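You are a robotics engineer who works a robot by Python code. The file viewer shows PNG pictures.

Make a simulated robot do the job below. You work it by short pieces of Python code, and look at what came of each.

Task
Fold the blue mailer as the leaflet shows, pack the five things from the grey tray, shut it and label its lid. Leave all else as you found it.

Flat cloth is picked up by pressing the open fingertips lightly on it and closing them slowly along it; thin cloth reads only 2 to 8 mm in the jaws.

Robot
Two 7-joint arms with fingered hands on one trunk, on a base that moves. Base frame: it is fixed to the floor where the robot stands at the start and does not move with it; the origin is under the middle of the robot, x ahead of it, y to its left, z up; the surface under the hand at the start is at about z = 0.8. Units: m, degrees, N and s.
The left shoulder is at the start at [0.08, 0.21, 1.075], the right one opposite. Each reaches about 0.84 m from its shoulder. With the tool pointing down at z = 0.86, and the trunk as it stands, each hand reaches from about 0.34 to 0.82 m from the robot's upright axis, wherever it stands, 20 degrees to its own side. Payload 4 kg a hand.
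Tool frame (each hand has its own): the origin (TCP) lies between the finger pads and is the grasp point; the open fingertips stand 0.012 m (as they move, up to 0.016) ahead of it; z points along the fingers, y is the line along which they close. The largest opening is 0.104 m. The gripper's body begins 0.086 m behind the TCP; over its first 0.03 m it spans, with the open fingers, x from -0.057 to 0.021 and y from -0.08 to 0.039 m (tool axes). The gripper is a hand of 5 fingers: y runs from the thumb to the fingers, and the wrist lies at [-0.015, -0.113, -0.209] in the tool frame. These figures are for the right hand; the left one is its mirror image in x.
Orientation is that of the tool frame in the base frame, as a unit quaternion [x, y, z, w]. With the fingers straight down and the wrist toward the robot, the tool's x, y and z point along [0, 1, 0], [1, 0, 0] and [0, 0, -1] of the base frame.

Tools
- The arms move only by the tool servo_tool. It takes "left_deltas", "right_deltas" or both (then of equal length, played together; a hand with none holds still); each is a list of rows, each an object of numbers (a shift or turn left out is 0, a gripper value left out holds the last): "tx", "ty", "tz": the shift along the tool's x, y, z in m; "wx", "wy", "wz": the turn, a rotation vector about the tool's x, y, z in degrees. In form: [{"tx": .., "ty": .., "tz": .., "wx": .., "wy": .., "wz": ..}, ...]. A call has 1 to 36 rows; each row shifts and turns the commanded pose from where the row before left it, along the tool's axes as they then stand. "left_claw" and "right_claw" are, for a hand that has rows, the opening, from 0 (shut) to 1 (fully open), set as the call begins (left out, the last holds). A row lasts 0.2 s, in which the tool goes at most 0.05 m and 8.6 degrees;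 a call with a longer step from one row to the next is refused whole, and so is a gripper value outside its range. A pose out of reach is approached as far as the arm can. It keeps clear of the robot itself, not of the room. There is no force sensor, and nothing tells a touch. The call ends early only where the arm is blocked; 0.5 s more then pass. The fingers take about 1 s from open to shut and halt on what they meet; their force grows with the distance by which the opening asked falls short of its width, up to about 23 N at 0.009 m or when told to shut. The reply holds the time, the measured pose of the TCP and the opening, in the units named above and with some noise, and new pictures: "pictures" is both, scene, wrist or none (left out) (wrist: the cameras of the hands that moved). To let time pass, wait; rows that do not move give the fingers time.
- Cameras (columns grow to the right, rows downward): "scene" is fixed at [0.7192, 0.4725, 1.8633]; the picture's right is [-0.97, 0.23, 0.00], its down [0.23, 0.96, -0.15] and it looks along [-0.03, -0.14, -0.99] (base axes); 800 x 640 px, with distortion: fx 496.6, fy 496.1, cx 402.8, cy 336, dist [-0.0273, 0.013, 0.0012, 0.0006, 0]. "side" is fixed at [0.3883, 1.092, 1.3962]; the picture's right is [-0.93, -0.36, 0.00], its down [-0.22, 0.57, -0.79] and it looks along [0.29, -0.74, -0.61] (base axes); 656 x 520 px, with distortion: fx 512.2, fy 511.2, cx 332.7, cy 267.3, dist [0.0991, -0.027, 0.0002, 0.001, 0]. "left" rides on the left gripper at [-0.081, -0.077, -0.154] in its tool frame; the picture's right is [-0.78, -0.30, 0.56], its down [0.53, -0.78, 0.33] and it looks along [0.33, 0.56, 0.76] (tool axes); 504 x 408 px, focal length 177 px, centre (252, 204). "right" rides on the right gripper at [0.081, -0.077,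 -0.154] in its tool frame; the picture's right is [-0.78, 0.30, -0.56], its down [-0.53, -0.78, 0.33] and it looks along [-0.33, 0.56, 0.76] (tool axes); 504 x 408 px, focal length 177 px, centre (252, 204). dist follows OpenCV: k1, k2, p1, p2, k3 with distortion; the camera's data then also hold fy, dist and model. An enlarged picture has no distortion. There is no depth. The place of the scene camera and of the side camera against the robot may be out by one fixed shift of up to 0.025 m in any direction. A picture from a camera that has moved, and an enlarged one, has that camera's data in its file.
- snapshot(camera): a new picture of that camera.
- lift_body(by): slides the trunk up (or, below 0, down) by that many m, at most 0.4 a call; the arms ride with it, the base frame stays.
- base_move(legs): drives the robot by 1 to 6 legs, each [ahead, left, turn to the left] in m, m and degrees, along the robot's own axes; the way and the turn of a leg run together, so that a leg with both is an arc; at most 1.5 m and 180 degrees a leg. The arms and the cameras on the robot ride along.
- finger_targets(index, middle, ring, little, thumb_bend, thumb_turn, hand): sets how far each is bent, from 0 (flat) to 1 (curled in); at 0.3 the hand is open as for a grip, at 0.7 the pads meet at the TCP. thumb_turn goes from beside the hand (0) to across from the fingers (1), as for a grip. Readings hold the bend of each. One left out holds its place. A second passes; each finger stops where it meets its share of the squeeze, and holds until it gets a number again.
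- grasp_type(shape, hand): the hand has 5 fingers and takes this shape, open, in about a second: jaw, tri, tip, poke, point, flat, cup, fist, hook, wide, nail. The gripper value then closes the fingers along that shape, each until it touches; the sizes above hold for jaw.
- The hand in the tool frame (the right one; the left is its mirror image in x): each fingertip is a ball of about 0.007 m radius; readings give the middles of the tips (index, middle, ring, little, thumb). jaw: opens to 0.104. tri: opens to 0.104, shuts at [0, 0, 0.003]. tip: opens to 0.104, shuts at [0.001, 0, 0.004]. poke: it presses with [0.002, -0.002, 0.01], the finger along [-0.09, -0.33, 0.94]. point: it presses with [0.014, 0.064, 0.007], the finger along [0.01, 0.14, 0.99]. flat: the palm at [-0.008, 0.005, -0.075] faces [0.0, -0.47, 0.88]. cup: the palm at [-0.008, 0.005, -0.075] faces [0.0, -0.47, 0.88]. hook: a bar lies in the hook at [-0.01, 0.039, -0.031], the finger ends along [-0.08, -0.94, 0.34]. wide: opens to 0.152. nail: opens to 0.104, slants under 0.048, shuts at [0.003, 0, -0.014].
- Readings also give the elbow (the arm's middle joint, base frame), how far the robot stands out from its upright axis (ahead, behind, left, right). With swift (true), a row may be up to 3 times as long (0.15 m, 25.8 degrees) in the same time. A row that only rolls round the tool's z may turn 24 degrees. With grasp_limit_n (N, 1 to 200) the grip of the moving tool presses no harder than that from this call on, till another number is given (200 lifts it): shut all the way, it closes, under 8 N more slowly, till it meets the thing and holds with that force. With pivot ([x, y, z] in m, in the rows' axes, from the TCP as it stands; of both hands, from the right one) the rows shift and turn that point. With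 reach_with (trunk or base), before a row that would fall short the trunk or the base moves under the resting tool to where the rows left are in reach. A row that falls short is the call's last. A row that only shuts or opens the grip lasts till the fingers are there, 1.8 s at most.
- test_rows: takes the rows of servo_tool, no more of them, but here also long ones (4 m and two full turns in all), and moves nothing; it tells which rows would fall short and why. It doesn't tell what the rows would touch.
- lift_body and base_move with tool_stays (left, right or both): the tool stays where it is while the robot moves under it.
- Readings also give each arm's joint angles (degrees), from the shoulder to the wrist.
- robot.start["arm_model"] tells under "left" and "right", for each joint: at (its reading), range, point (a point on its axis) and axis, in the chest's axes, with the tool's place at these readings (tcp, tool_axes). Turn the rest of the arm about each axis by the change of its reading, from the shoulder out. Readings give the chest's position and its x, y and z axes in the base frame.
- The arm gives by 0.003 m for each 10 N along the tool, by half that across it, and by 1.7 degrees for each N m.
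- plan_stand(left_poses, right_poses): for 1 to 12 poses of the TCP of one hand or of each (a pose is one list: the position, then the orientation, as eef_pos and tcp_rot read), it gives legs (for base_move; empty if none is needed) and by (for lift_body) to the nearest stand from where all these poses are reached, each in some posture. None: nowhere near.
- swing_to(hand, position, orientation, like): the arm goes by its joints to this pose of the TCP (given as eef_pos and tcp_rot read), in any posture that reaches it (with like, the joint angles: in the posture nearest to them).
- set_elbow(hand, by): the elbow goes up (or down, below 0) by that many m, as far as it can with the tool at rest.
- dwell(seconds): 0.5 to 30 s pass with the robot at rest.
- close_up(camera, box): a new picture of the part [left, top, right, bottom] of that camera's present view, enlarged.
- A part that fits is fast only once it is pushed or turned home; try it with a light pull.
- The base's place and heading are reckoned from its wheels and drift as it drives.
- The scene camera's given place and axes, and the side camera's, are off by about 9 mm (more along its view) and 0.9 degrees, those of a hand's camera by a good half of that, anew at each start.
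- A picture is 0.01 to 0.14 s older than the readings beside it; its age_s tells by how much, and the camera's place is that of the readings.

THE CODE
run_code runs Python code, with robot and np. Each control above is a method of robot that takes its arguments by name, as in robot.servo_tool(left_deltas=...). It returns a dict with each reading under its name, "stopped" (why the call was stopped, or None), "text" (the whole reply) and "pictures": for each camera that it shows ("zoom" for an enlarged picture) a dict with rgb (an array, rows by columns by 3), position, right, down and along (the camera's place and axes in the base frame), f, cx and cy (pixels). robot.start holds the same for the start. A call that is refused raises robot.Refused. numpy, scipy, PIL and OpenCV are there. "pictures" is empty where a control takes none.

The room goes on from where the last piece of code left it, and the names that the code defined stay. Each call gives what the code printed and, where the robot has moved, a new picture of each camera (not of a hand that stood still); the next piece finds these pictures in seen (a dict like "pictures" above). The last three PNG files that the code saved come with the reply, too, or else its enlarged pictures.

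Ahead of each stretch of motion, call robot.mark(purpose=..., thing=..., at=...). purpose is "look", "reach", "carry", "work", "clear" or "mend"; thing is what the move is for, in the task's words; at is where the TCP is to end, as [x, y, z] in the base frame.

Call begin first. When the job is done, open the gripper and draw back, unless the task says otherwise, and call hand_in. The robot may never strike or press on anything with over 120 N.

Request:
begin()

```text
The code runs in /workdir/runs/start0.
t: 0.0
left_eef_pos: [0.2955, 0.4024, 0.9627]
left_tcp_rot: [0.707, 0.707, -0.001, 0.001]
left_opening: 0.1039
left_shape: jaw
left_bend: [0.3, 0.3, 0.3, 0.3, 0.3, 0.97]
left_fingertips: [[-0.0055, 0.0576, 0.0031], [0.0114, 0.0582, 0.004], [0.0278, 0.0598, -0.0004], [0.0421, 0.0571, -0.0187], [-0.0001, -0.0592, 0.0018]]
left_joint angles: [-74.4, -66.5, 136.0, 123.3, 87.2, -103.6, 5.8]
left_elbow: [-0.0056, 0.4667, 0.9399]
right_eef_pos: [0.5581, 0.0471, 0.9225]
right_tcp_rot: [0.707, 0.708, 0.0, 0.0]
right_opening: 0.1034
right_shape: jaw
right_bend: [0.3, 0.3, 0.3, 0.3, 0.3, 0.97]
right_fingertips: [[0.0065, 0.0577, 0.0029], [-0.0109, 0.0593, 0.004], [-0.0284, 0.0588, -0.0001], [-0.0434, 0.0564, -0.0189], [-0.0005, -0.0586, 0.0019]]
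right_joint angles: [-35.2, 58.4, 2.4, 78.6, -22.0, -103.4, 21.7]
right_elbow: [0.2781, -0.0675, 0.8994]
trunk travel left (down, up): [-0.45, 0.39]
robot x, y, heading: [-0.0009, 0.0011, -0.3]
stands out: [0.634, 0.27, 0.529, 0.298]
chest position: [0.0008, 0.0011, 1.0757]
chest axes: [[1.0, 0.0, -0.0019], [0.0, 1.0, -0.0017], [0.0019, 0.0017, 1.0]]
at 0 s; pictures: scene, right, left, side
```

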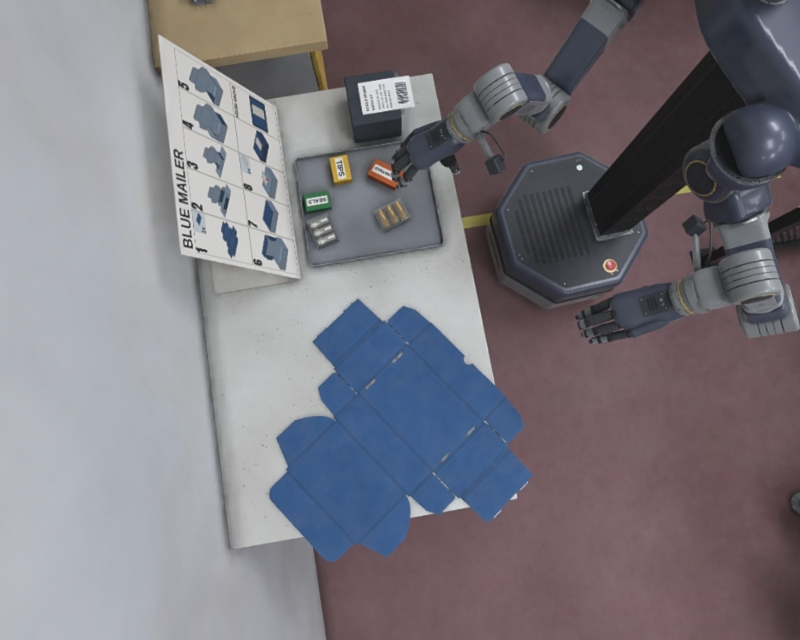

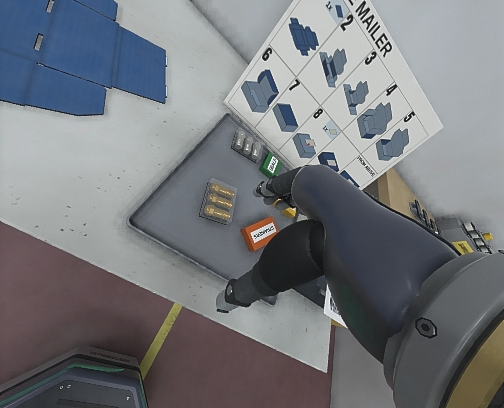

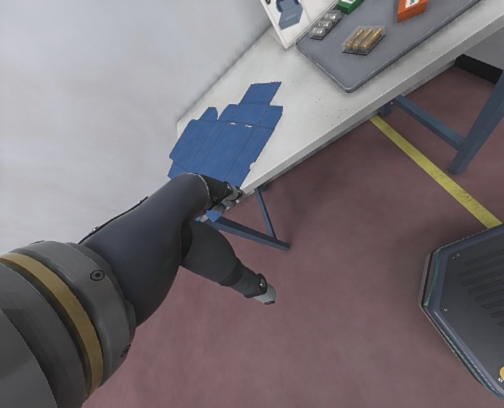

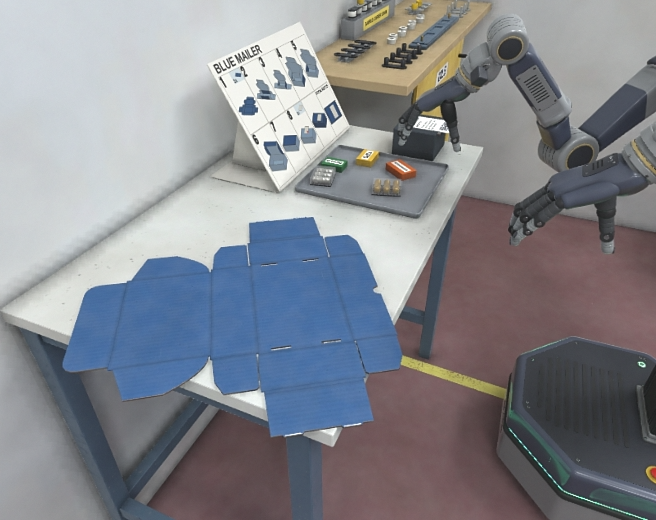

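```python
from PIL import Image
import numpy as np
print(robot.start.keys())
print(robot.start['arm_model'])
def save(p,name):
    Image.fromarray(p['rgb']).save(name)
r=robot.close_up(camera='scene',box=[150,30,310,290]); print(r['text']); z=r['pictures']['zoom']; print(z['rgb'].shape)
Image.fromarray(z['rgb']).rotate(-90,expand=True).save('a.png')
r=robot.close_up(camera='right',box=[215,0,450,200]); save(r['pictures']['zoom'],'b.png')
r=robot.close_up(camera='side',box=[200,15,360,195]); save(r['pictures']['zoom'],'c.png')
```

```text
dict_keys(['stopped', 'text', 't', 'left_eef_pos', 'left_tcp_rot', 'left_opening', 'left_shape', 'left_bend', 'left_fingertips', 'left_joint angles', 'left_elbow', 'right_eef_pos', 'right_tcp_rot', 'right_opening', 'right_shape', 'right_bend', 'right_fingertips', 'right_joint angles', 'right_elbow', 'trunk travel left (down, up)', 'robot x, y, heading', 'stands out', 'chest position', 'chest axes', 'pictures', 'arm_model'])
{'left': {'at': [-74.36, -66.5, 136.04, 123.3, 87.17, -103.65, 5.8], 'range': [[-107.0, 107.0], [-66.0, 124.0], [-147.0, 147.0], [2.0, 147.0], [-164.0, 164.0], [-115.0, 115.0], [-172.0, 172.0]], 'point': [[0.0779, 0.208, 0.0706], [0.078, 0.2082, 0.0006], [0.0558, 0.2877, -0.0352], [-0.0077, 0.464, -0.132], [0.0502, 0.4347, -0.0585], [0.1784, 0.4146, 0.0989], [0.2207, 0.4147, 0.0431]], 'axis': [[-0.0019, -0.0017, 1.0], [-0.963, -0.2696, -0.0022], [0.2465, -0.8838, 0.3977], [0.7689, -0.0714, -0.6353], [-0.6284, 0.0987, -0.7716], [-0.0797, -0.9949, -0.0624], [-0.6037, -0.0017, 0.7972]], 'slides': [False, False, False, False, False, False, False], 'tcp': [0.2924, 0.4, -0.1101], 'tool_axes': [[-0.0008, 1.0, 0.0014], [1.0, 0.0008, 0.0024], [0.0024, 0.0014, -1.0]]}, 'right': {'at': [-35.16, 58.39, 2.36, 78.55, -22.0, -103.44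, 21.7], 'range': [[-107.0, 107.0], [-66.0, 124.0], [-147.0, 147.0], [2.0, 147.0], [-164.0, 164.0], [-115.0, 115.0], [-172.0, 172.0]], 'point': [[0.0779, -0.212, 0.0699], [0.078, -0.2118, -0.0001], [0.1408, -0.1676, -0.0471], [0.2782, -0.0698, -0.1738], [0.3219, -0.0439, -0.0899], [0.4402, 0.0292, 0.0594], [0.4825, 0.0293, 0.0036]], 'axis': [[0.0019, 0.0017, -1.0], [0.5759, -0.8176, -0.0003], [0.6972, 0.4913, -0.522], [0.5578, -0.8292, -0.0355], [0.5797, 0.3586, 0.7317], [0.2947, -0.9294, 0.222], [0.6041, 0.0012, -0.7969]], 'slides': [False, False, False, False, False, False, False], 'tcp': [0.5543, 0.0445, -0.1495], 'tool_axes': [[0.0, 1.0, 0.0015], [1.0, 0.0, 0.0029], [0.0029, 0.0015, -1.0]]}}
2.41 times; it has an f, cx and cy of its own
(640, 800, 3)
at 0 s; pictures: a.png, b.png, c.png
```

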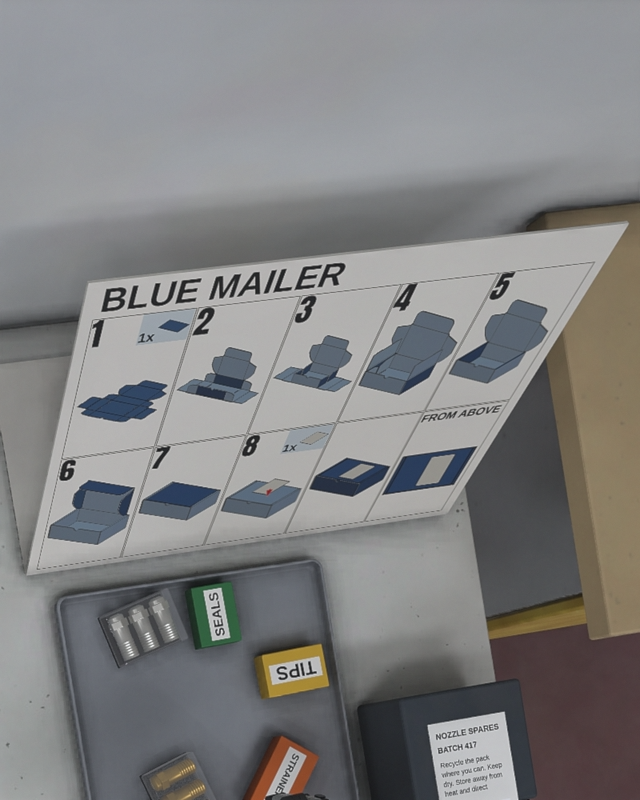

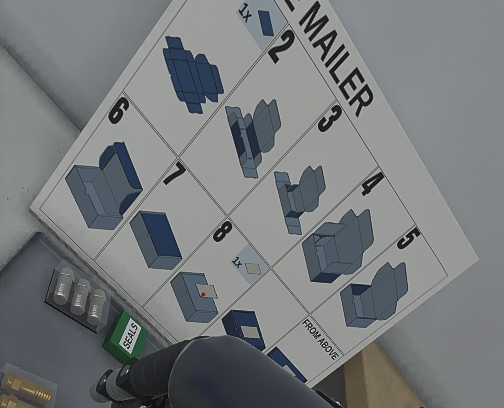

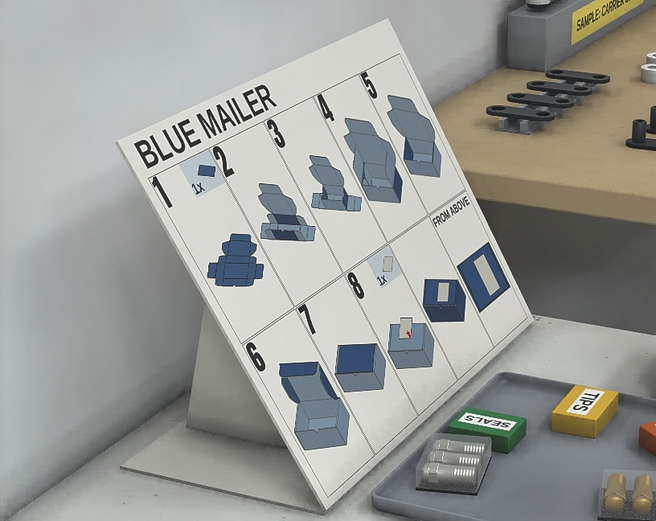

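```python
import cv2
S0=robot.start['pictures']
for k,v in S0.items(): print(k,{a:b for a,b in v.items() if a!='rgb'})
def ray(p,u,v):
    f=p['f']; fy=p.get('fy',f)
    if 'dist' in p and p['dist'] is not None:
        K=np.array([[f,0,p['cx']],[0,fy,p['cy']],[0,0,1.]])
        x,y=cv2.undistortPoints(np.array([[[u,v]]],float),K,np.array(p['dist'],float))[0,0]
    else:
        x=(u-p['cx'])/f; y=(v-p['cy'])/fy
    d=np.array(p['right'])*x+np.array(p['down'])*y+np.array(p['along'])
    return np.array(p['position'],float),d/np.linalg.norm(d)
def onz(p,u,v,z):
    o,d=ray(p,u,v); return o+d*(z-o[2])/d[2]
def proj(p,X):
    X=np.atleast_2d(np.array(X,float))-np.array(p['position'])
    c=np.stack([X@np.array(p['right']),X@np.array(p['down']),X@np.array(p['along'])],1)
    f=p['f']; fy=p.get('fy',f)
    x=c[:,0]/c[:,2]; y=c[:,1]/c[:,2]
    if 'dist' in p and p['dist'] is not None:
        k1,k2,p1,p2,k3=p['dist']; r2=x*x+y*y; g=1+k1*r2+k2*r2**2+k3*r2**3
        x,y=x*g+2*p1*x*y+p2*(r2+2*x*x), y*g+p1*(r2+2*y*y)+2*p2*x*y
    return np.stack([f*x+p['cx'],fy*y+p['cy']],1)
def tri(obs):
    A=np.zeros((3,3));b=np.zeros(3)
    rs=[ray(p,u,v) for p,u,v in obs]
    for o,d in rs:
        M=np.eye(3)-np.outer(d,d);A+=M;b+=M@o
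    X=np.linalg.solve(A,b)
    return X,[round(float(np.linalg.norm(np.cross(X-o,d))),4) for o,d in rs]
def zoom(cam,box):
    return robot.close_up(camera=cam,box=[int(b) for b in box])['pictures']['zoom']
sc=S0['scene'];sd=S0['side']
cs=[((159,35),(208,65)),((181,254),(300,21))]
TL=tri([(sc,181,254),(sd,208,65)]);TR=tri([(sc,159,35),(sd,300,22)]);BL=tri([(sc,301,278),(sd,279,191)]);BR=tri([(sc,276,104),(sd,350,126)])
print(TL,TR,BL,BR)
def rect(cam,P0,U,V,W,H,sub=None):
    # P0 top left, U to the right, V down
    cs=proj(cam if isinstance(cam,dict) else S0[cam],[P0,P0+U,P0+V,P0+U+V])
    return cs
P0=TL[0];U=TR[0]-TL[0];V=BL[0]-TL[0]
def rectview(camname,a0,a1,b0,b1,W,H):
    Q=P0+a0*U+b0*V;UU=(a1-a0)*U;VV=(b1-b0)*V
    cs=proj(S0[camname],[Q,Q+UU,Q+VV,Q+UU+VV])
    z=zoom(camname,[cs[:,0].min()-4,max(0,cs[:,1].min()-4),cs[:,0].max()+4,cs[:,1].max()+4])
    gx,gy=np.meshgrid(np.linspace(0,1,W),np.linspace(0,1,H))
    uv=proj(z,Q+gx.reshape(-1,1)*UU+gy.reshape(-1,1)*VV).reshape(H,W,2).astype(np.float32)
    return cv2.remap(z['rgb'],uv[...,0],uv[...,1],cv2.INTER_CUBIC)
print(np.linalg.norm(U),np.linalg.norm(V))
im=np.vstack([np.hstack([rectview('scene',a,a+.34,b,b+.45,520,480) for a in (0,.33,.66)]) for b in (0.1,0.54)])
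Image.fromarray(im).save('a.png')
im=np.vstack([np.hstack([rectview('right',a,a+.34,b,b+.45,520,480) for a in (0,.33,.66)]) for b in (0.1,0.54)])
Image.fromarray(im).save('b.png')
```

```text
scene {'position': array([0.7192, 0.4725, 1.8633]), 'right': array([-0.9732,  0.2301,  0.    ]), 'down': array([ 0.2276,  0.9625, -0.1479]), 'along': array([-0.034 , -0.1439, -0.989 ]), 'f': 496.6, 'cx': 402.8, 'cy': 336.0, 'fy': 496.1, 'dist': array([-0.0273,  0.013 ,  0.0012,  0.0006,  0.    ]), 'model': 'radial', 'age_s': 0.026}
right {'position': array([0.4801, 0.1286, 1.0776]), 'right': array([ 0.2968, -0.7747,  0.5582]), 'down': array([-0.7768, -0.536 , -0.3306]), 'along': array([ 0.5554, -0.3355, -0.7609]), 'f': 177.1, 'cx': 252.0, 'cy': 204.0, 'age_s': 0.036}
left {'position': array([0.221 , 0.3217, 1.1164]), 'right': array([-0.2959, -0.7781, -0.5541]), 'down': array([-0.7785,  0.5326, -0.3321]), 'along': array([ 0.5534,  0.3331, -0.7634]), 'f': 177.1, 'cx': 252.0, 'cy': 204.0, 'age_s': 0.023}
side {'position': array([0.3883, 1.092 , 1.3962]), 'right': array([-0.9333, -0.3591,  0.    ]), 'down': array([-0.2179,  0.5664, -0.7948]), 'along': array([ 0.2854, -0.7418, -0.6069]), 'f': 512.2, 'cx': 332.7, 'cy': 267.3, 'fy': 511.2, 'dist': array([ 0.0991, -0.027 ,  0.0002,  0.001 ,  0.    ]), 'model': 'radial', 'age_s': 0.045}
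(array([1.02435221, 0.14160587, 1.07329452]), [0.0063, 0.0063]) (array([ 0.99816083, -0.27148707,  1.07501435]), [0.0071, 0.0071]) (array([0.87658933, 0.1480264 , 0.81381523]), [0.008, 0.008]) (array([ 0.85110614, -0.27287821,  0.81526447]), [0.0082, 0.0082])
0.4139259958997408 0.29867137339638555
at 0 s; pictures: a.png, b.png
```

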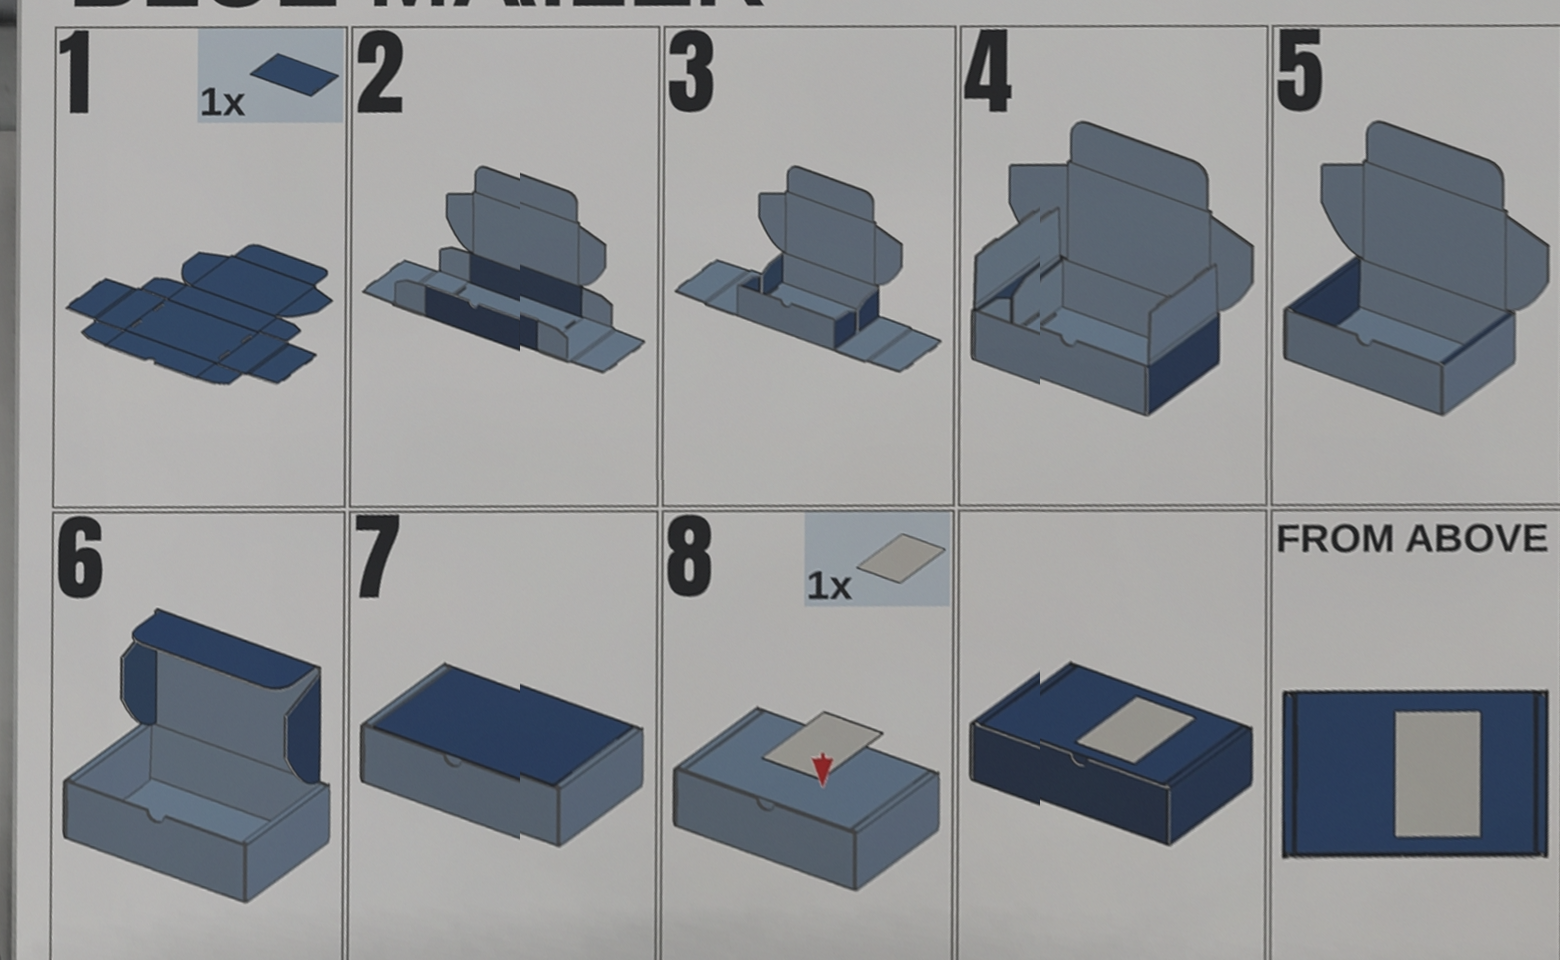

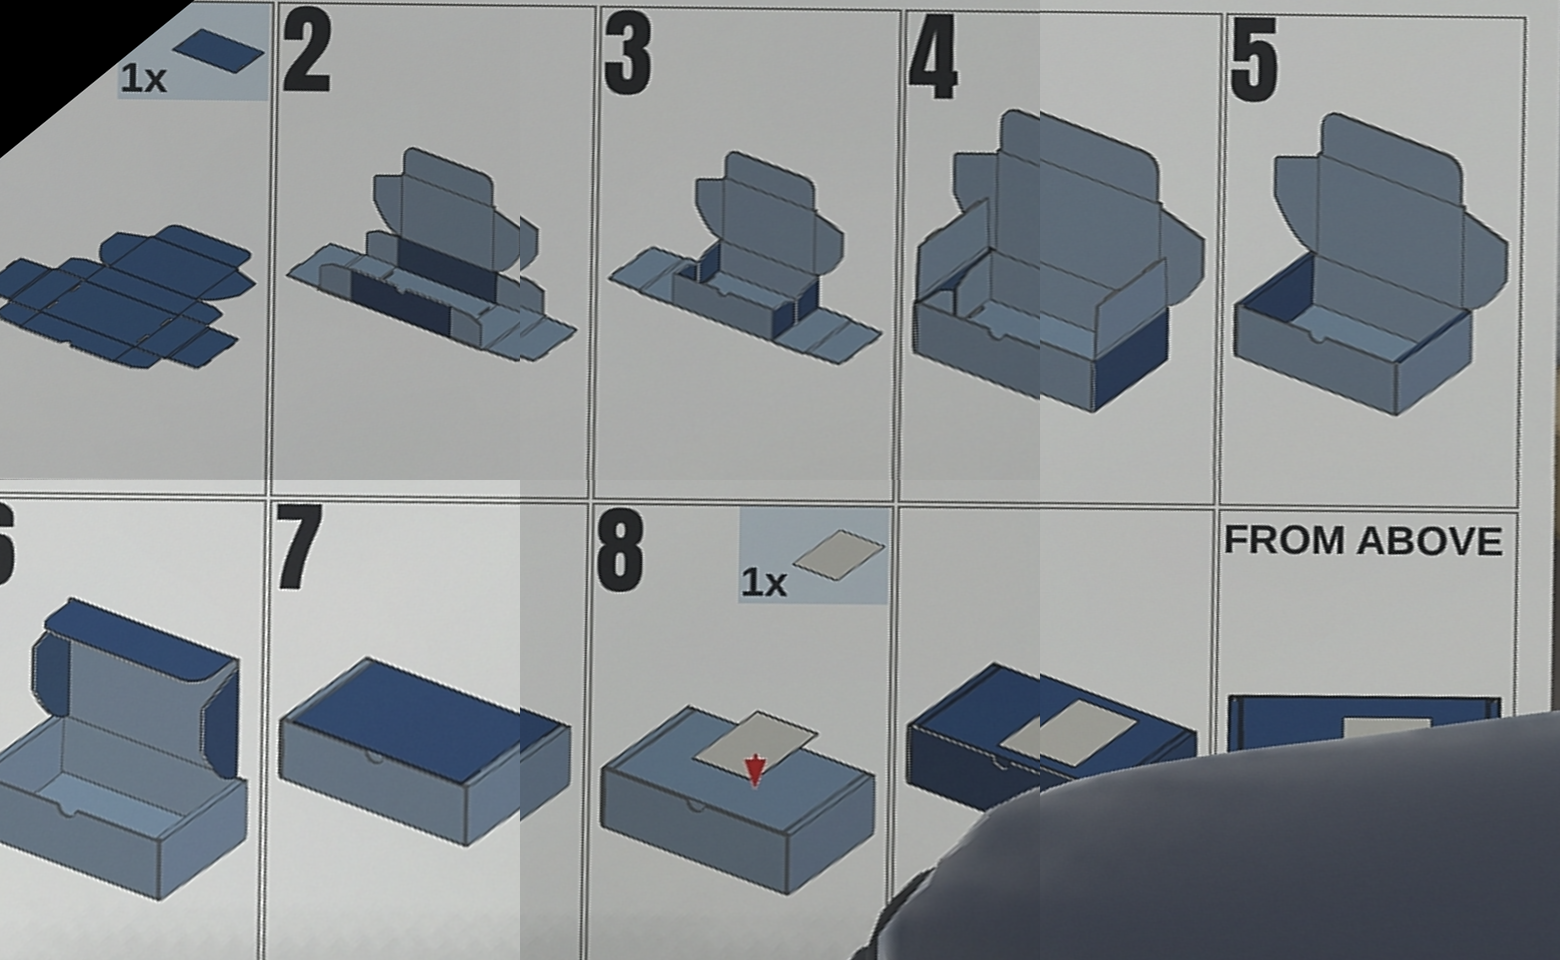

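```python
z1=zoom('scene',[255,290,545,570]); save(z1,'a.png')
z2=zoom('side',[55,205,415,445]); save(z2,'b.png')
z3=zoom('scene',[285,60,465,275]); save(z3,'c.png')
```

```text
at 0 s; pictures: a.png, b.png, c.png
```

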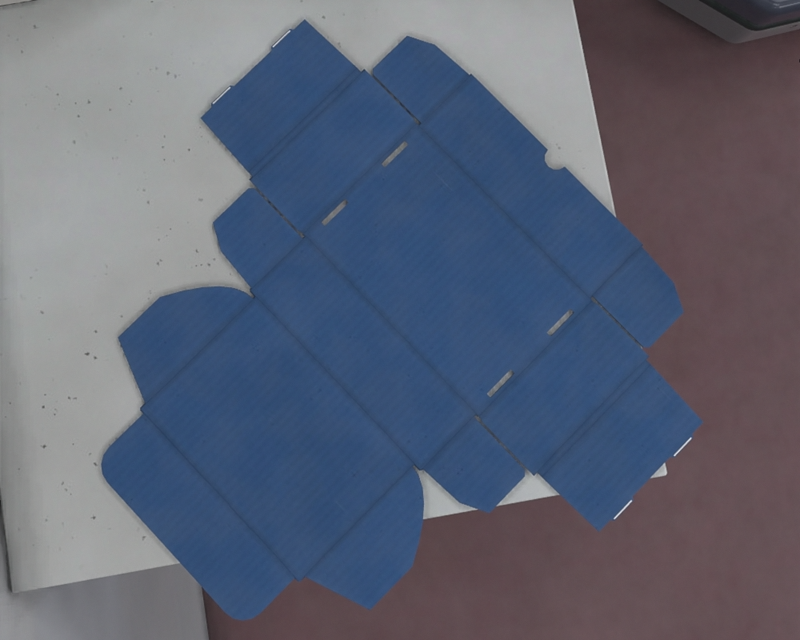

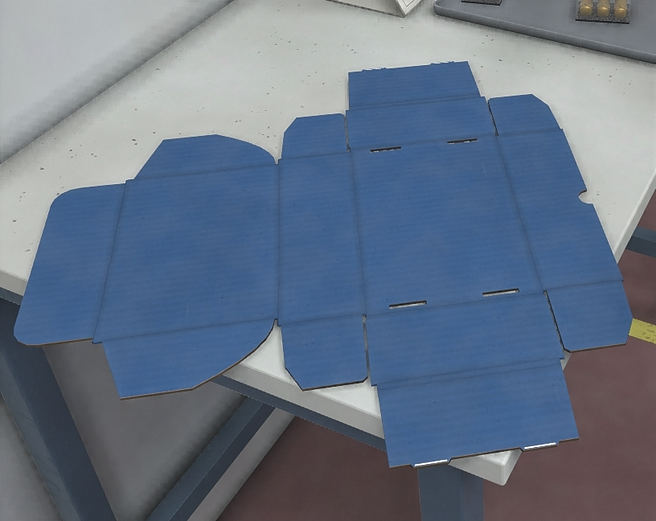

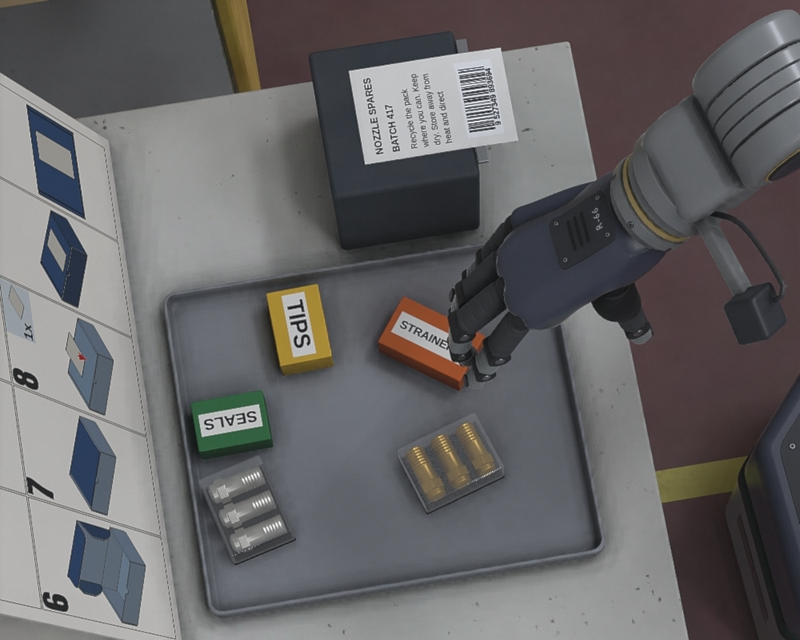

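```python
z4=zoom('side',[370,90,490,185]); save(z4,'a.png')
z5=zoom('left',[155,70,305,230]); save(z5,'b.png')
z6=zoom('right',[0,0,180,140]); save(z6,'c.png')
```

```text
at 0 s; pictures: a.png, b.png, c.png
```

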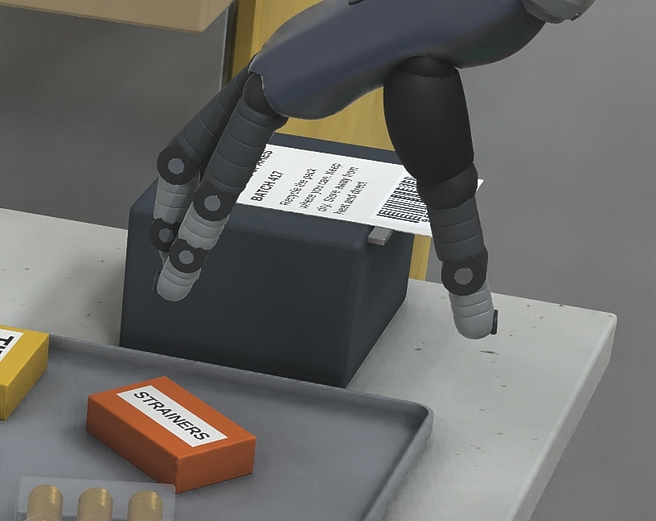

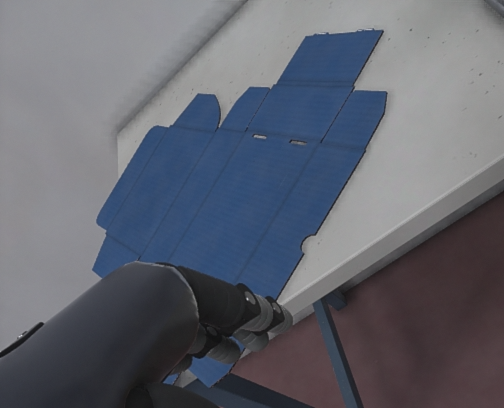

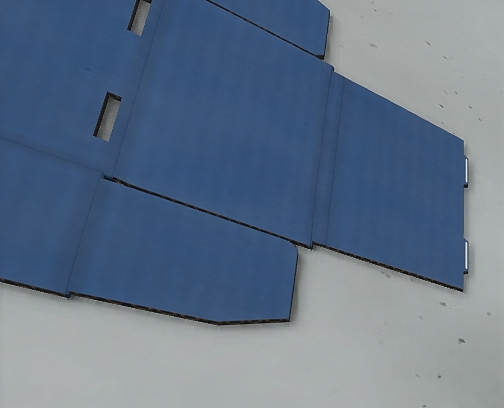

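```python
za=zoom('scene',[300,290,450,410]); save(za,'a.png')
zb=zoom('scene',[395,400,545,525]); save(zb,'b.png')
zc=zoom('scene',[260,410,440,565]); save(zc,'c.png')
print({a:b for a,b in za.items() if a!='rgb'})
```

```text
{'position': array([0.7192, 0.4725, 1.8633]), 'right': array([-0.9732,  0.2301,  0.    ]), 'down': array([ 0.2276,  0.9625, -0.1479]), 'along': array([-0.034 , -0.1439, -0.989 ]), 'f': 2642.7, 'cx': 548.2, 'cy': 245.4, 'age_s': 0.026}
at 0 s; pictures: a.png, b.png, c.png
```

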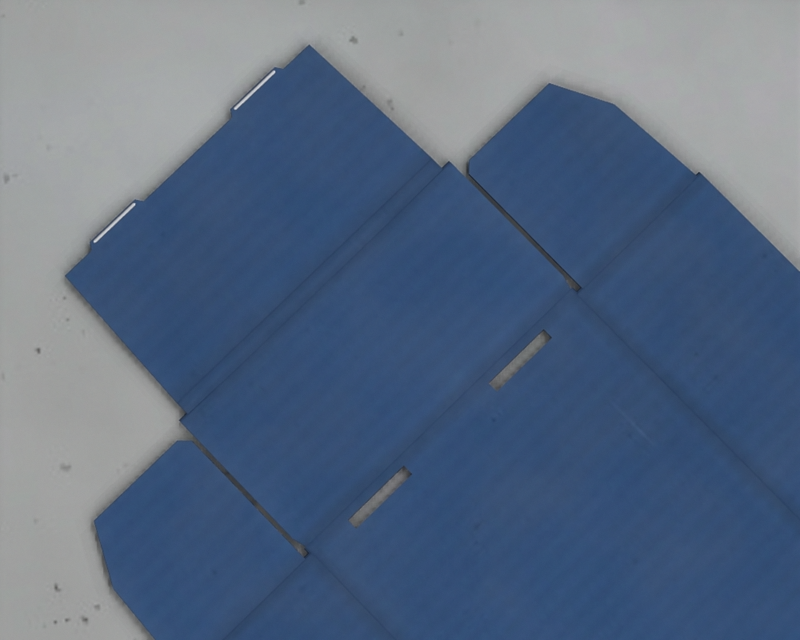

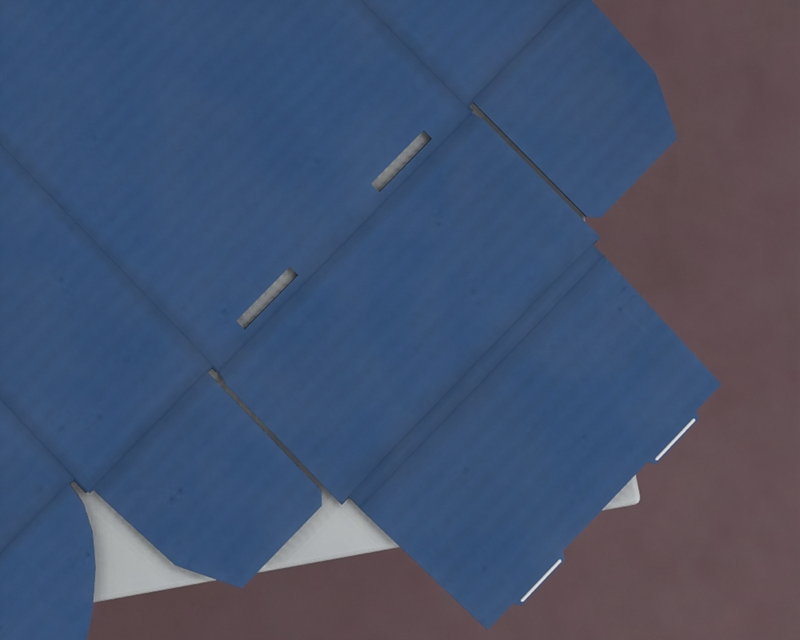

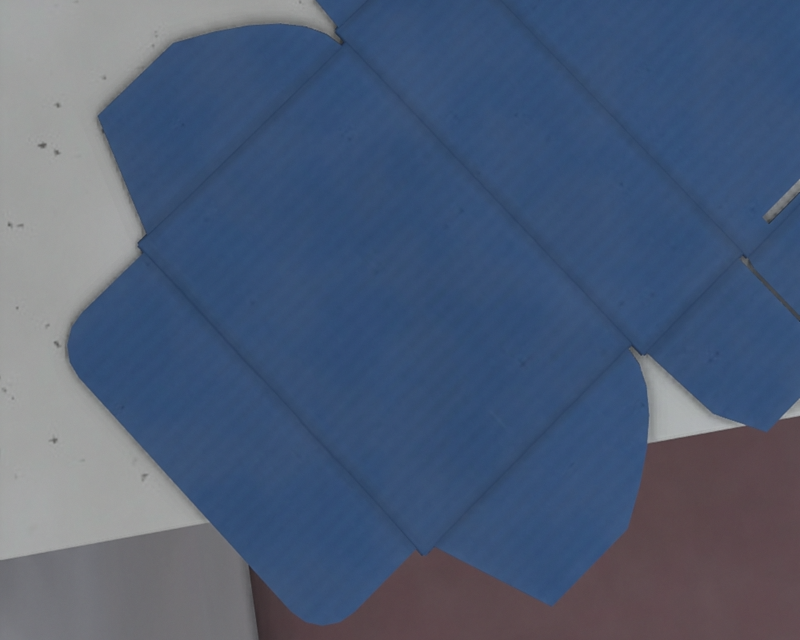

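```python
zd=zoom('side',[205,210,385,310]); save(zd,'a.png')
ze=zoom('side',[205,310,410,450]); save(ze,'b.png')
zf=zoom('side',[55,245,235,410]); save(zf,'c.png')
```

```text
at 0 s; pictures: a.png, b.png, c.png
```

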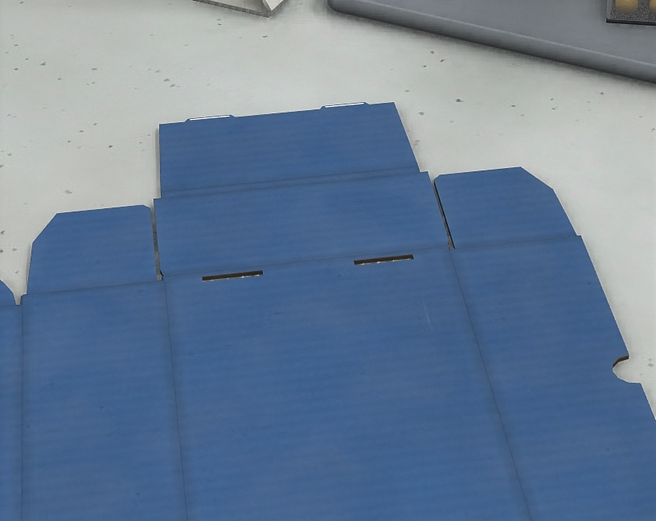

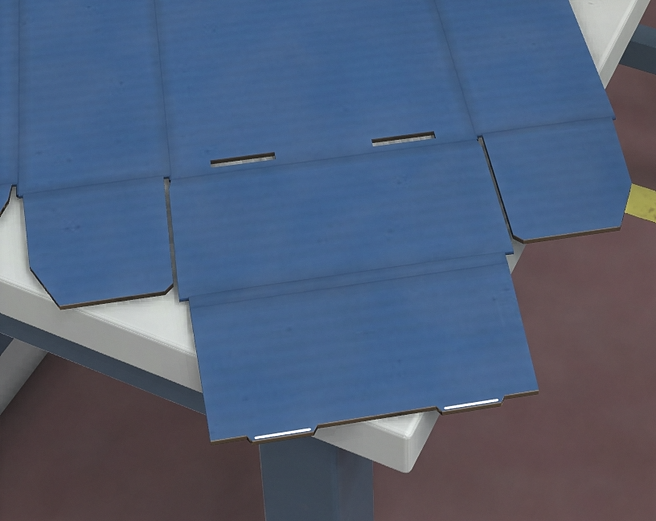

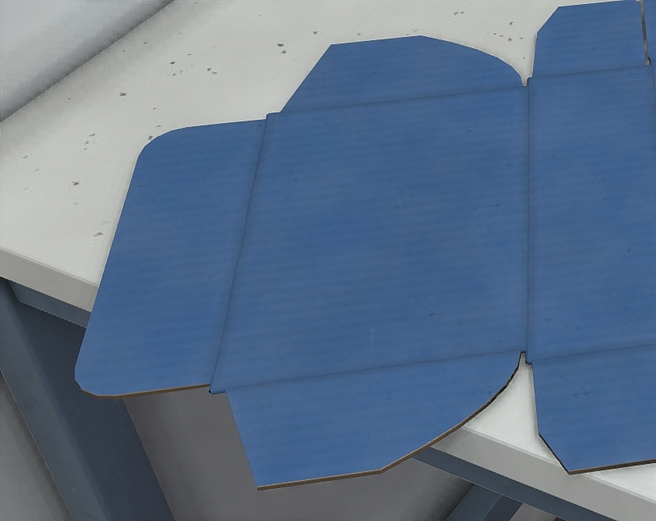

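```python
from scipy.spatial.transform import Rotation as Rot
from PIL import ImageDraw
st=robot.start
def tipsW(r,h):
    R=Rot.from_quat(r[h+'_tcp_rot']).as_matrix()
    return np.array(r[h+'_eef_pos'])+np.array(r[h+'_fingertips'])@R.T
def mark_im(p,pts,col=(255,0,0),rad=3):
    im=Image.fromarray(p['rgb'].copy());d=ImageDraw.Draw(im)
    for u,v in proj(p,pts): d.ellipse([u-rad,v-rad,u+rad,v+rad],outline=col)
    return im
zg=zoom('scene',[565,270,685,366]); mark_im(zg,tipsW(st,'left')).save('a.png')
zh=zoom('side',[500,175,630,275]); mark_im(zh,tipsW(st,'left')).save('b.png')
zi=zoom('scene',[370,110,490,206]); mark_im(zi,tipsW(st,'right')).save('c.png')
print(proj(z4,tipsW(st,'right')))
```

```text
[[200.78473414 318.95472957]
 [207.57421143 303.76278386]
 [220.46360922 277.54331495]
 [239.60392967 220.36358722]
 [498.6486435  354.9797919 ]]
at 0 s; pictures: a.png, b.png, c.png
```

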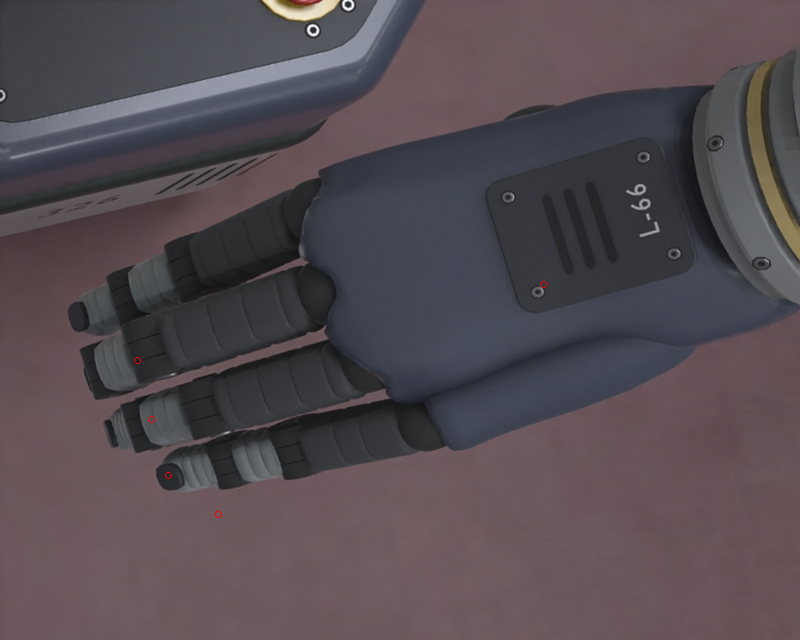

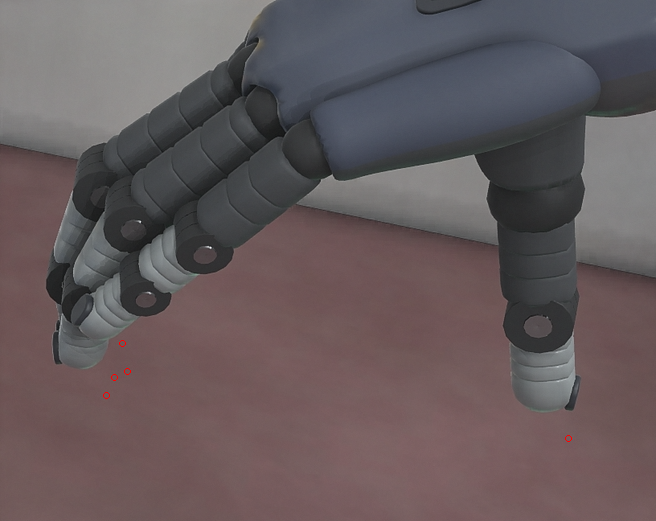

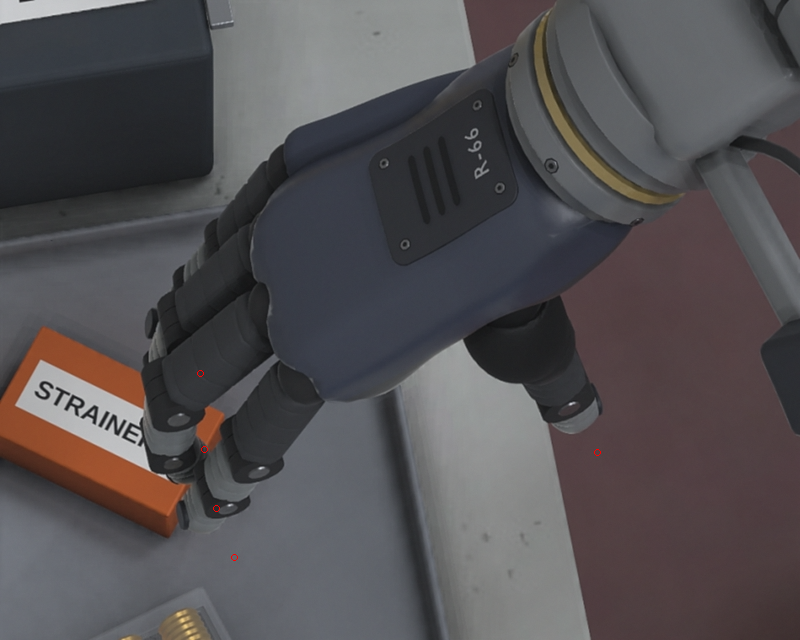

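```python
from scipy.optimize import least_squares
np.set_printoptions(precision=4,suppress=True,linewidth=170)
CAMS=['scene','side','left','right']
CORR={c:np.zeros(6) for c in CAMS}
def cor(p,cam,c=None):
    c=CORR[cam] if c is None else c
    M=np.stack([p['right'],p['down'],p['along']],1).astype(float)
    U_,_,Vt=np.linalg.svd(M);M=U_@Vt
    q={k:v for k,v in p.items()}
    q['position']=np.array(p['position'])+M@c[:3]
    M2=M@Rot.from_rotvec(c[3:]).as_matrix()
    q['right'],q['down'],q['along']=M2.T
    return q
OBS=[] # (name, cam, pic, u, v)
def add(name,*l):
    for cam,p,u,v in l: OBS.append((name,cam,{k:w for k,w in p.items() if k!='rgb'},u,v))
add('RinF',('scene',za,309,45),('side',zd,394,102),('left',z5,383,30),('right',z6,463,289))
add('RinB',('scene',za,65,276),('side',zd,160,124),('left',z5,306,37),('right',z6,463,140))
add('RFear1',('scene',za,549,83),('side',zd,521,167),('left',z5,387,92),('right',z6,290,318))
add('RFear2',('scene',za,615,104),('side',zd,553,190),('left',z5,385,113),('right',z6,218,321))
add('RoutF',('scene',za,449,162),('side',zd,428,172),('right',z6,312,247))
add('RoutB',('scene',za,180,421),('side',zd,154,199),('right',z6,333,67))
add('FwR',('scene',za,699,173),('side',zd,581,236),('right',z6,68,293))
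add('slotRF',('scene',za,520,359),('side',zd,384,259.5),('left',z5,298,142),('right',z6,108,117))
add('slotRB',('scene',za,380,496),('side',zd,233,275.5),('left',z5,260,136.5))
add('RBear1',('scene',za,94,521),('side',zd,56,213),('left',z5,249,87))
add('slotLF',('scene',zb,402,161),('side',ze,404,139))
add('slotLB',('scene',zb,267,298),('side',ze,243,160))
add('LinF',('scene',zb,720,384),('side',ze,538,390))
add('LinB',('scene',zb,488,630),('side',ze,210,440))
add('LoutF',('scene',zb,599,238),('side',ze,513,252))
add('LoutB',('scene',zb,343,505),('side',ze,179,299))
add('LFear1',('scene',zb,677,137),('side',ze,620,227))
add('LBear1',('scene',zb,243,588),('side',ze,61,305))
add('Lflap1',('scene',zc,552,605),('side',zf,257,486),('left',z5,92,270))
add('Lflap2',('scene',zc,628,530),('side',zf,381,469))
add('Rflap1',('scene',zc,98,118),('side',zf,331,44),('left',z5,197,94))
add('Rflap2',('scene',zc,174,43),('side',zf,420,36),('left',z5,215,95))
add('lidR',('scene',zc,138,244),('side',zf,267,114))
add('lidL',('scene',zc,423,555),('side',zf,209,391))
add('bFR',('scene',za,580,290),('side',zd,454,249),('right',z6,104,176))
add('bBR',('scene',za,308,555),('side',zd,163,280))
add('bFL',('scene',zb,473,104),('side',ze,479,136))
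add('bBL',('scene',zb,212,370),('side',ze,167,178))
add('hR',('scene',zc,342,42),('side',zf,526,86))
add('hL',('scene',zc,632,347),('side',zf,522,352))
add('strA',('scene',z3,377,345),('side',z4,163,377))
OBS.pop();OBS.pop()
add('tabcorFR',('scene',z3,568,42),('side',z4,615,314))
KNOWN={}
tl=tipsW(st,'left');tr=tipsW(st,'right')
KNOWN.update(Lth=tl[4],Lli=tl[3],Lri=tl[2],Lin=tl[0],Rth=tr[4],Rin=tr[0])
add('Lth',('side',zh,543,383));add('Lli',('side',zh,98,316),('scene',zg,180,474));add('Lri',('side',zh,84,346),('scene',zg,124,425));add('Lin',('scene',zg,94,310))
add('Rth',('scene',zi,574,412),('side',z4,473,318));add('Rin',('scene',zi,205,511),('side',z4,175,283))
def bundle(verbose=True):
    names=sorted({o[0] for o in OBS if o[0] not in KNOWN})
    X0=[tri([(cor(o[2],o[1]),o[3],o[4]) for o in OBS if o[0]==n])[0] for n in names]
    def res(x,det=False):
        C={c:x[6*i:6*i+6] for i,c in enumerate(CAMS)}
        P=dict(zip(names,x[24:].reshape(-1,3)));P.update(KNOWN)
        out=[];cache={}
        for n,cam,p,u,v in OBS:
            key=(cam,p['f'],p['cx'],p['cy'],tuple(p['position']))
            if key not in cache: cache[key]=cor(p,cam,C[cam])
            q=cache[key]
            dist=np.linalg.norm(P[n]-q['position'])
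            sig=np.hypot(1.0,(0.0012 if n in KNOWN else 0.0004)*q['f']/dist)
            e=(proj(q,P[n])[0]-[u,v])/sig
            out+=list(e)
            if det and np.abs(e).max()>2: print(n,cam,e)
        for c in CAMS:
            fx=c in('scene','side')
            out+=list(C[c][:3]/(0.014 if fx else 0.004))+list(C[c][3:]/np.radians(0.6 if fx else 0.35))
        return np.array(out)
    s=least_squares(res,np.concatenate([np.concatenate([CORR[c] for c in CAMS]),np.ravel(X0)]),loss='soft_l1',x_scale=0.01)
    res(s.x,verbose)
    for i,c in enumerate(CAMS):
        CORR[c]=s.x[6*i:6*i+6]
        if verbose: print(c,CORR[c][:3],np.degrees(CORR[c][3:]))
    return dict(zip(names,s.x[24:].reshape(-1,3)))
P=bundle()
for k,v in P.items(): print(k,v)
```

```text
Lli scene [-0.406  -2.2123]
scene [ 0.0068  0.0092 -0.0035] [-0.3125  0.1488 -0.1026]
side [0.0033 0.0148 0.0018] [0.0514 0.3241 0.054 ]
left [ 0.0021  0.0009 -0.0128] [ 0.2168 -0.2738  0.0739]
right [0.0016 0.0019 0.0095] [-0.2538  0.1456 -0.1334]
FwR [0.6098 0.3203 0.8022]
LBear1 [0.6888 0.715  0.805 ]
LFear1 [0.4714 0.5826 0.8035]
Lflap1 [0.8128 0.7707 0.804 ]
Lflap2 [0.7674 0.7443 0.8051]
LinB [0.5971 0.7534 0.8055]
LinF [0.4804 0.6823 0.8043]
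LoutB [0.6419 0.6932 0.8046]
LoutF [0.5132 0.6147 0.8036]
RBear1 [0.8793 0.4024 0.8032]
RFear1 [0.6611 0.2698 0.8022]
RFear2 [0.637  0.2845 0.8022]
Rflap1 [0.9857 0.4864 0.8038]
Rflap2 [0.9412 0.4585 0.8023]
RinB [0.8703 0.3027 0.8027]
RinF [0.7535 0.2317 0.8022]
RoutB [0.8374 0.3708 0.8023]
RoutF [0.7082 0.2922 0.8015]
bBL [0.6809 0.6296 0.8031]
bBR [0.7985 0.4347 0.8025]
bFL [0.5505 0.5504 0.8035]
bFR [0.6685 0.3557 0.8024]
hL [0.7462 0.66   0.8035]
hR [0.8565 0.4777 0.8017]
lidL [0.87   0.7332 0.8033]
lidR [0.9789 0.5533 0.8024]
slotLB [0.652  0.6067 0.8038]
slotLF [0.5846 0.5659 0.8038]
slotRB [0.7657 0.4186 0.8029]
slotRF [0.6984 0.3779 0.8028]
tabcorFR [ 0.4665 -0.2628  0.7979]
at 0 s; pictures: none, as the robot has not moved
```

```python
c0=(P['slotLB']+P['slotLF']+P['slotRB']+P['slotRF'])/4
ud=(P['slotRB']+P['slotRF']-P['slotLB']-P['slotLF']);ud[2]=0;ud/=np.linalg.norm(ud)
vd=np.cross([0,0,1],ud)
print(c0,ud,vd,np.degrees(np.arctan2(vd[1],vd[0])))
for k,v in P.items(): print(k,np.round([(v-c0)@ud*1000,(v-c0)@vd*1000,v[2]*1000],1))
def ortho(p,o,ax,ay,xr,yr,s=2000,grid=0.02,lab=1):
    # picture on the plane through o, columns along ax, rows along -ay
    W=int((xr[1]-xr[0])*s);H=int((yr[1]-yr[0])*s)
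    gx,gy=np.meshgrid(xr[0]+np.arange(W)/s,yr[1]-np.arange(H)/s)
    uv=proj(p,o+gx.reshape(-1,1)*ax+gy.reshape(-1,1)*ay).reshape(H,W,2).astype(np.float32)
    im=cv2.remap(p['rgb'],uv[...,0],uv[...,1],cv2.INTER_CUBIC)
    if grid:
        ov=im.copy()
        for x in np.arange(np.ceil(xr[0]/grid),xr[1]/grid):
            c=int(round((x*grid-xr[0])*s));cv2.line(ov,(c,0),(c,H),(255,255,0),1)
        for y in np.arange(np.ceil(yr[0]/grid),yr[1]/grid):
            c=int(round((yr[1]-y*grid)*s));cv2.line(ov,(0,c),(W,c),(255,255,0),1)
        im=cv2.addWeighted(im,.8,ov,.2,0)
        for x in np.arange(np.ceil(xr[0]/grid),xr[1]/grid):
            if int(x)%lab==0: cv2.putText(im,str(int(round(x*grid*1000))),(int(round((x*grid-xr[0])*s))-12,12),0,0.38,(255,0,0),1)
        for y in np.arange(np.ceil(yr[0]/grid),yr[1]/grid):
            if int(y)%lab==0: cv2.putText(im,str(int(round(y*grid*1000))),(0,int(round((yr[1]-y*grid)*s))+4),0,0.38,(255,0,0),1)
    return im
Image.fromarray(ortho(cor(z1,'scene'),c0,ud,vd,(-.3,.3),(-.19,.39))).save('a.png')
scc=cor(sc,'scene')
for uv in [(231,549),(518,497),(432,73),(197,262),(463,230)]: print(uv,onz(scc,*uv,0.7995))
print(onz(cor(zb,'scene'),640,503,0.7995),onz(cor(zb,'scene'),94,601,0.7995),onz(cor(zc,'scene'),0,560,0.7995),onz(cor(z1,'scene'),615,215,0.7995))
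Image.fromarray(ortho(scc,np.array([0,0,.8]),np.array([0,-1,0]),np.array([1,0,0]),(-1.1,.45),(-.1,1.25),s=750,grid=0.1)).save('b.png')
```

```text
[0.6752 0.4923 0.8033] [ 0.5176 -0.8556  0.    ] [ 0.8556  0.5176 -0.    ] 31.17253497991714
FwR [ 113.4 -144.9  802.2]
LBear1 [-183.5  126.9  805. ]
LFear1 [-182.7 -127.6  803.5]
Lflap1 [-167.   261.8  804. ]
Lflap2 [-167.9  209.3  805.1]
LinB [-263.8   68.3  805.5]
LinF [-263.3  -68.3  804.3]
LoutB [-189.1   75.5  804.6]
LoutF [-188.5  -75.3  803.6]
RBear1 [182.5 128.1 803.2]
RFear1 [ 183.1 -127.2  802.2]
RFear2 [ 158.  -140.2  802.2]
Rflap1 [165.7 262.6 803.8]
Rflap2 [166.6 210.1 802.3]
RinB [263.2  68.8 802.7]
RinF [263.5 -67.9 802.2]
RoutB [187.9  75.9 802.3]
RoutF [188.3 -75.3 801.5]
bBL [-114.5   76.   803.1]
bBR [113.1  75.7 802.5]
bFL [-114.2  -76.6  803.5]
bFR [113.4 -76.4 802.4]
hL [-106.7  147.5  803.5]
hR [106.3 147.6 801.7]
lidL [-105.3  291.4  803.3]
lidR [105.1 291.4 802.4]
slotLB [-109.9   39.4  803.8]
slotLF [-109.9  -39.4  803.8]
slotRB [109.9  39.3 802.9]
slotRF [109.9 -39.3 802.8]
tabcorFR [ 538.  -569.4  797.9]
(231, 549) [1.1214 0.6844 0.7995]
(518, 497) [0.521  0.7188 0.7995]
(432, 73) [ 0.4654 -0.2632  0.7995]
(197, 262) [1.0848 0.0677 0.7995]
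(463, 230) [0.4903 0.1315 0.7995]
[0.5236 0.7211 0.7995] [0.7488 0.7074 0.7995] [1.0765 0.688  0.7995] [0.5096 0.4816 0.7995]
at 0 s; pictures: a.png, b.png
```

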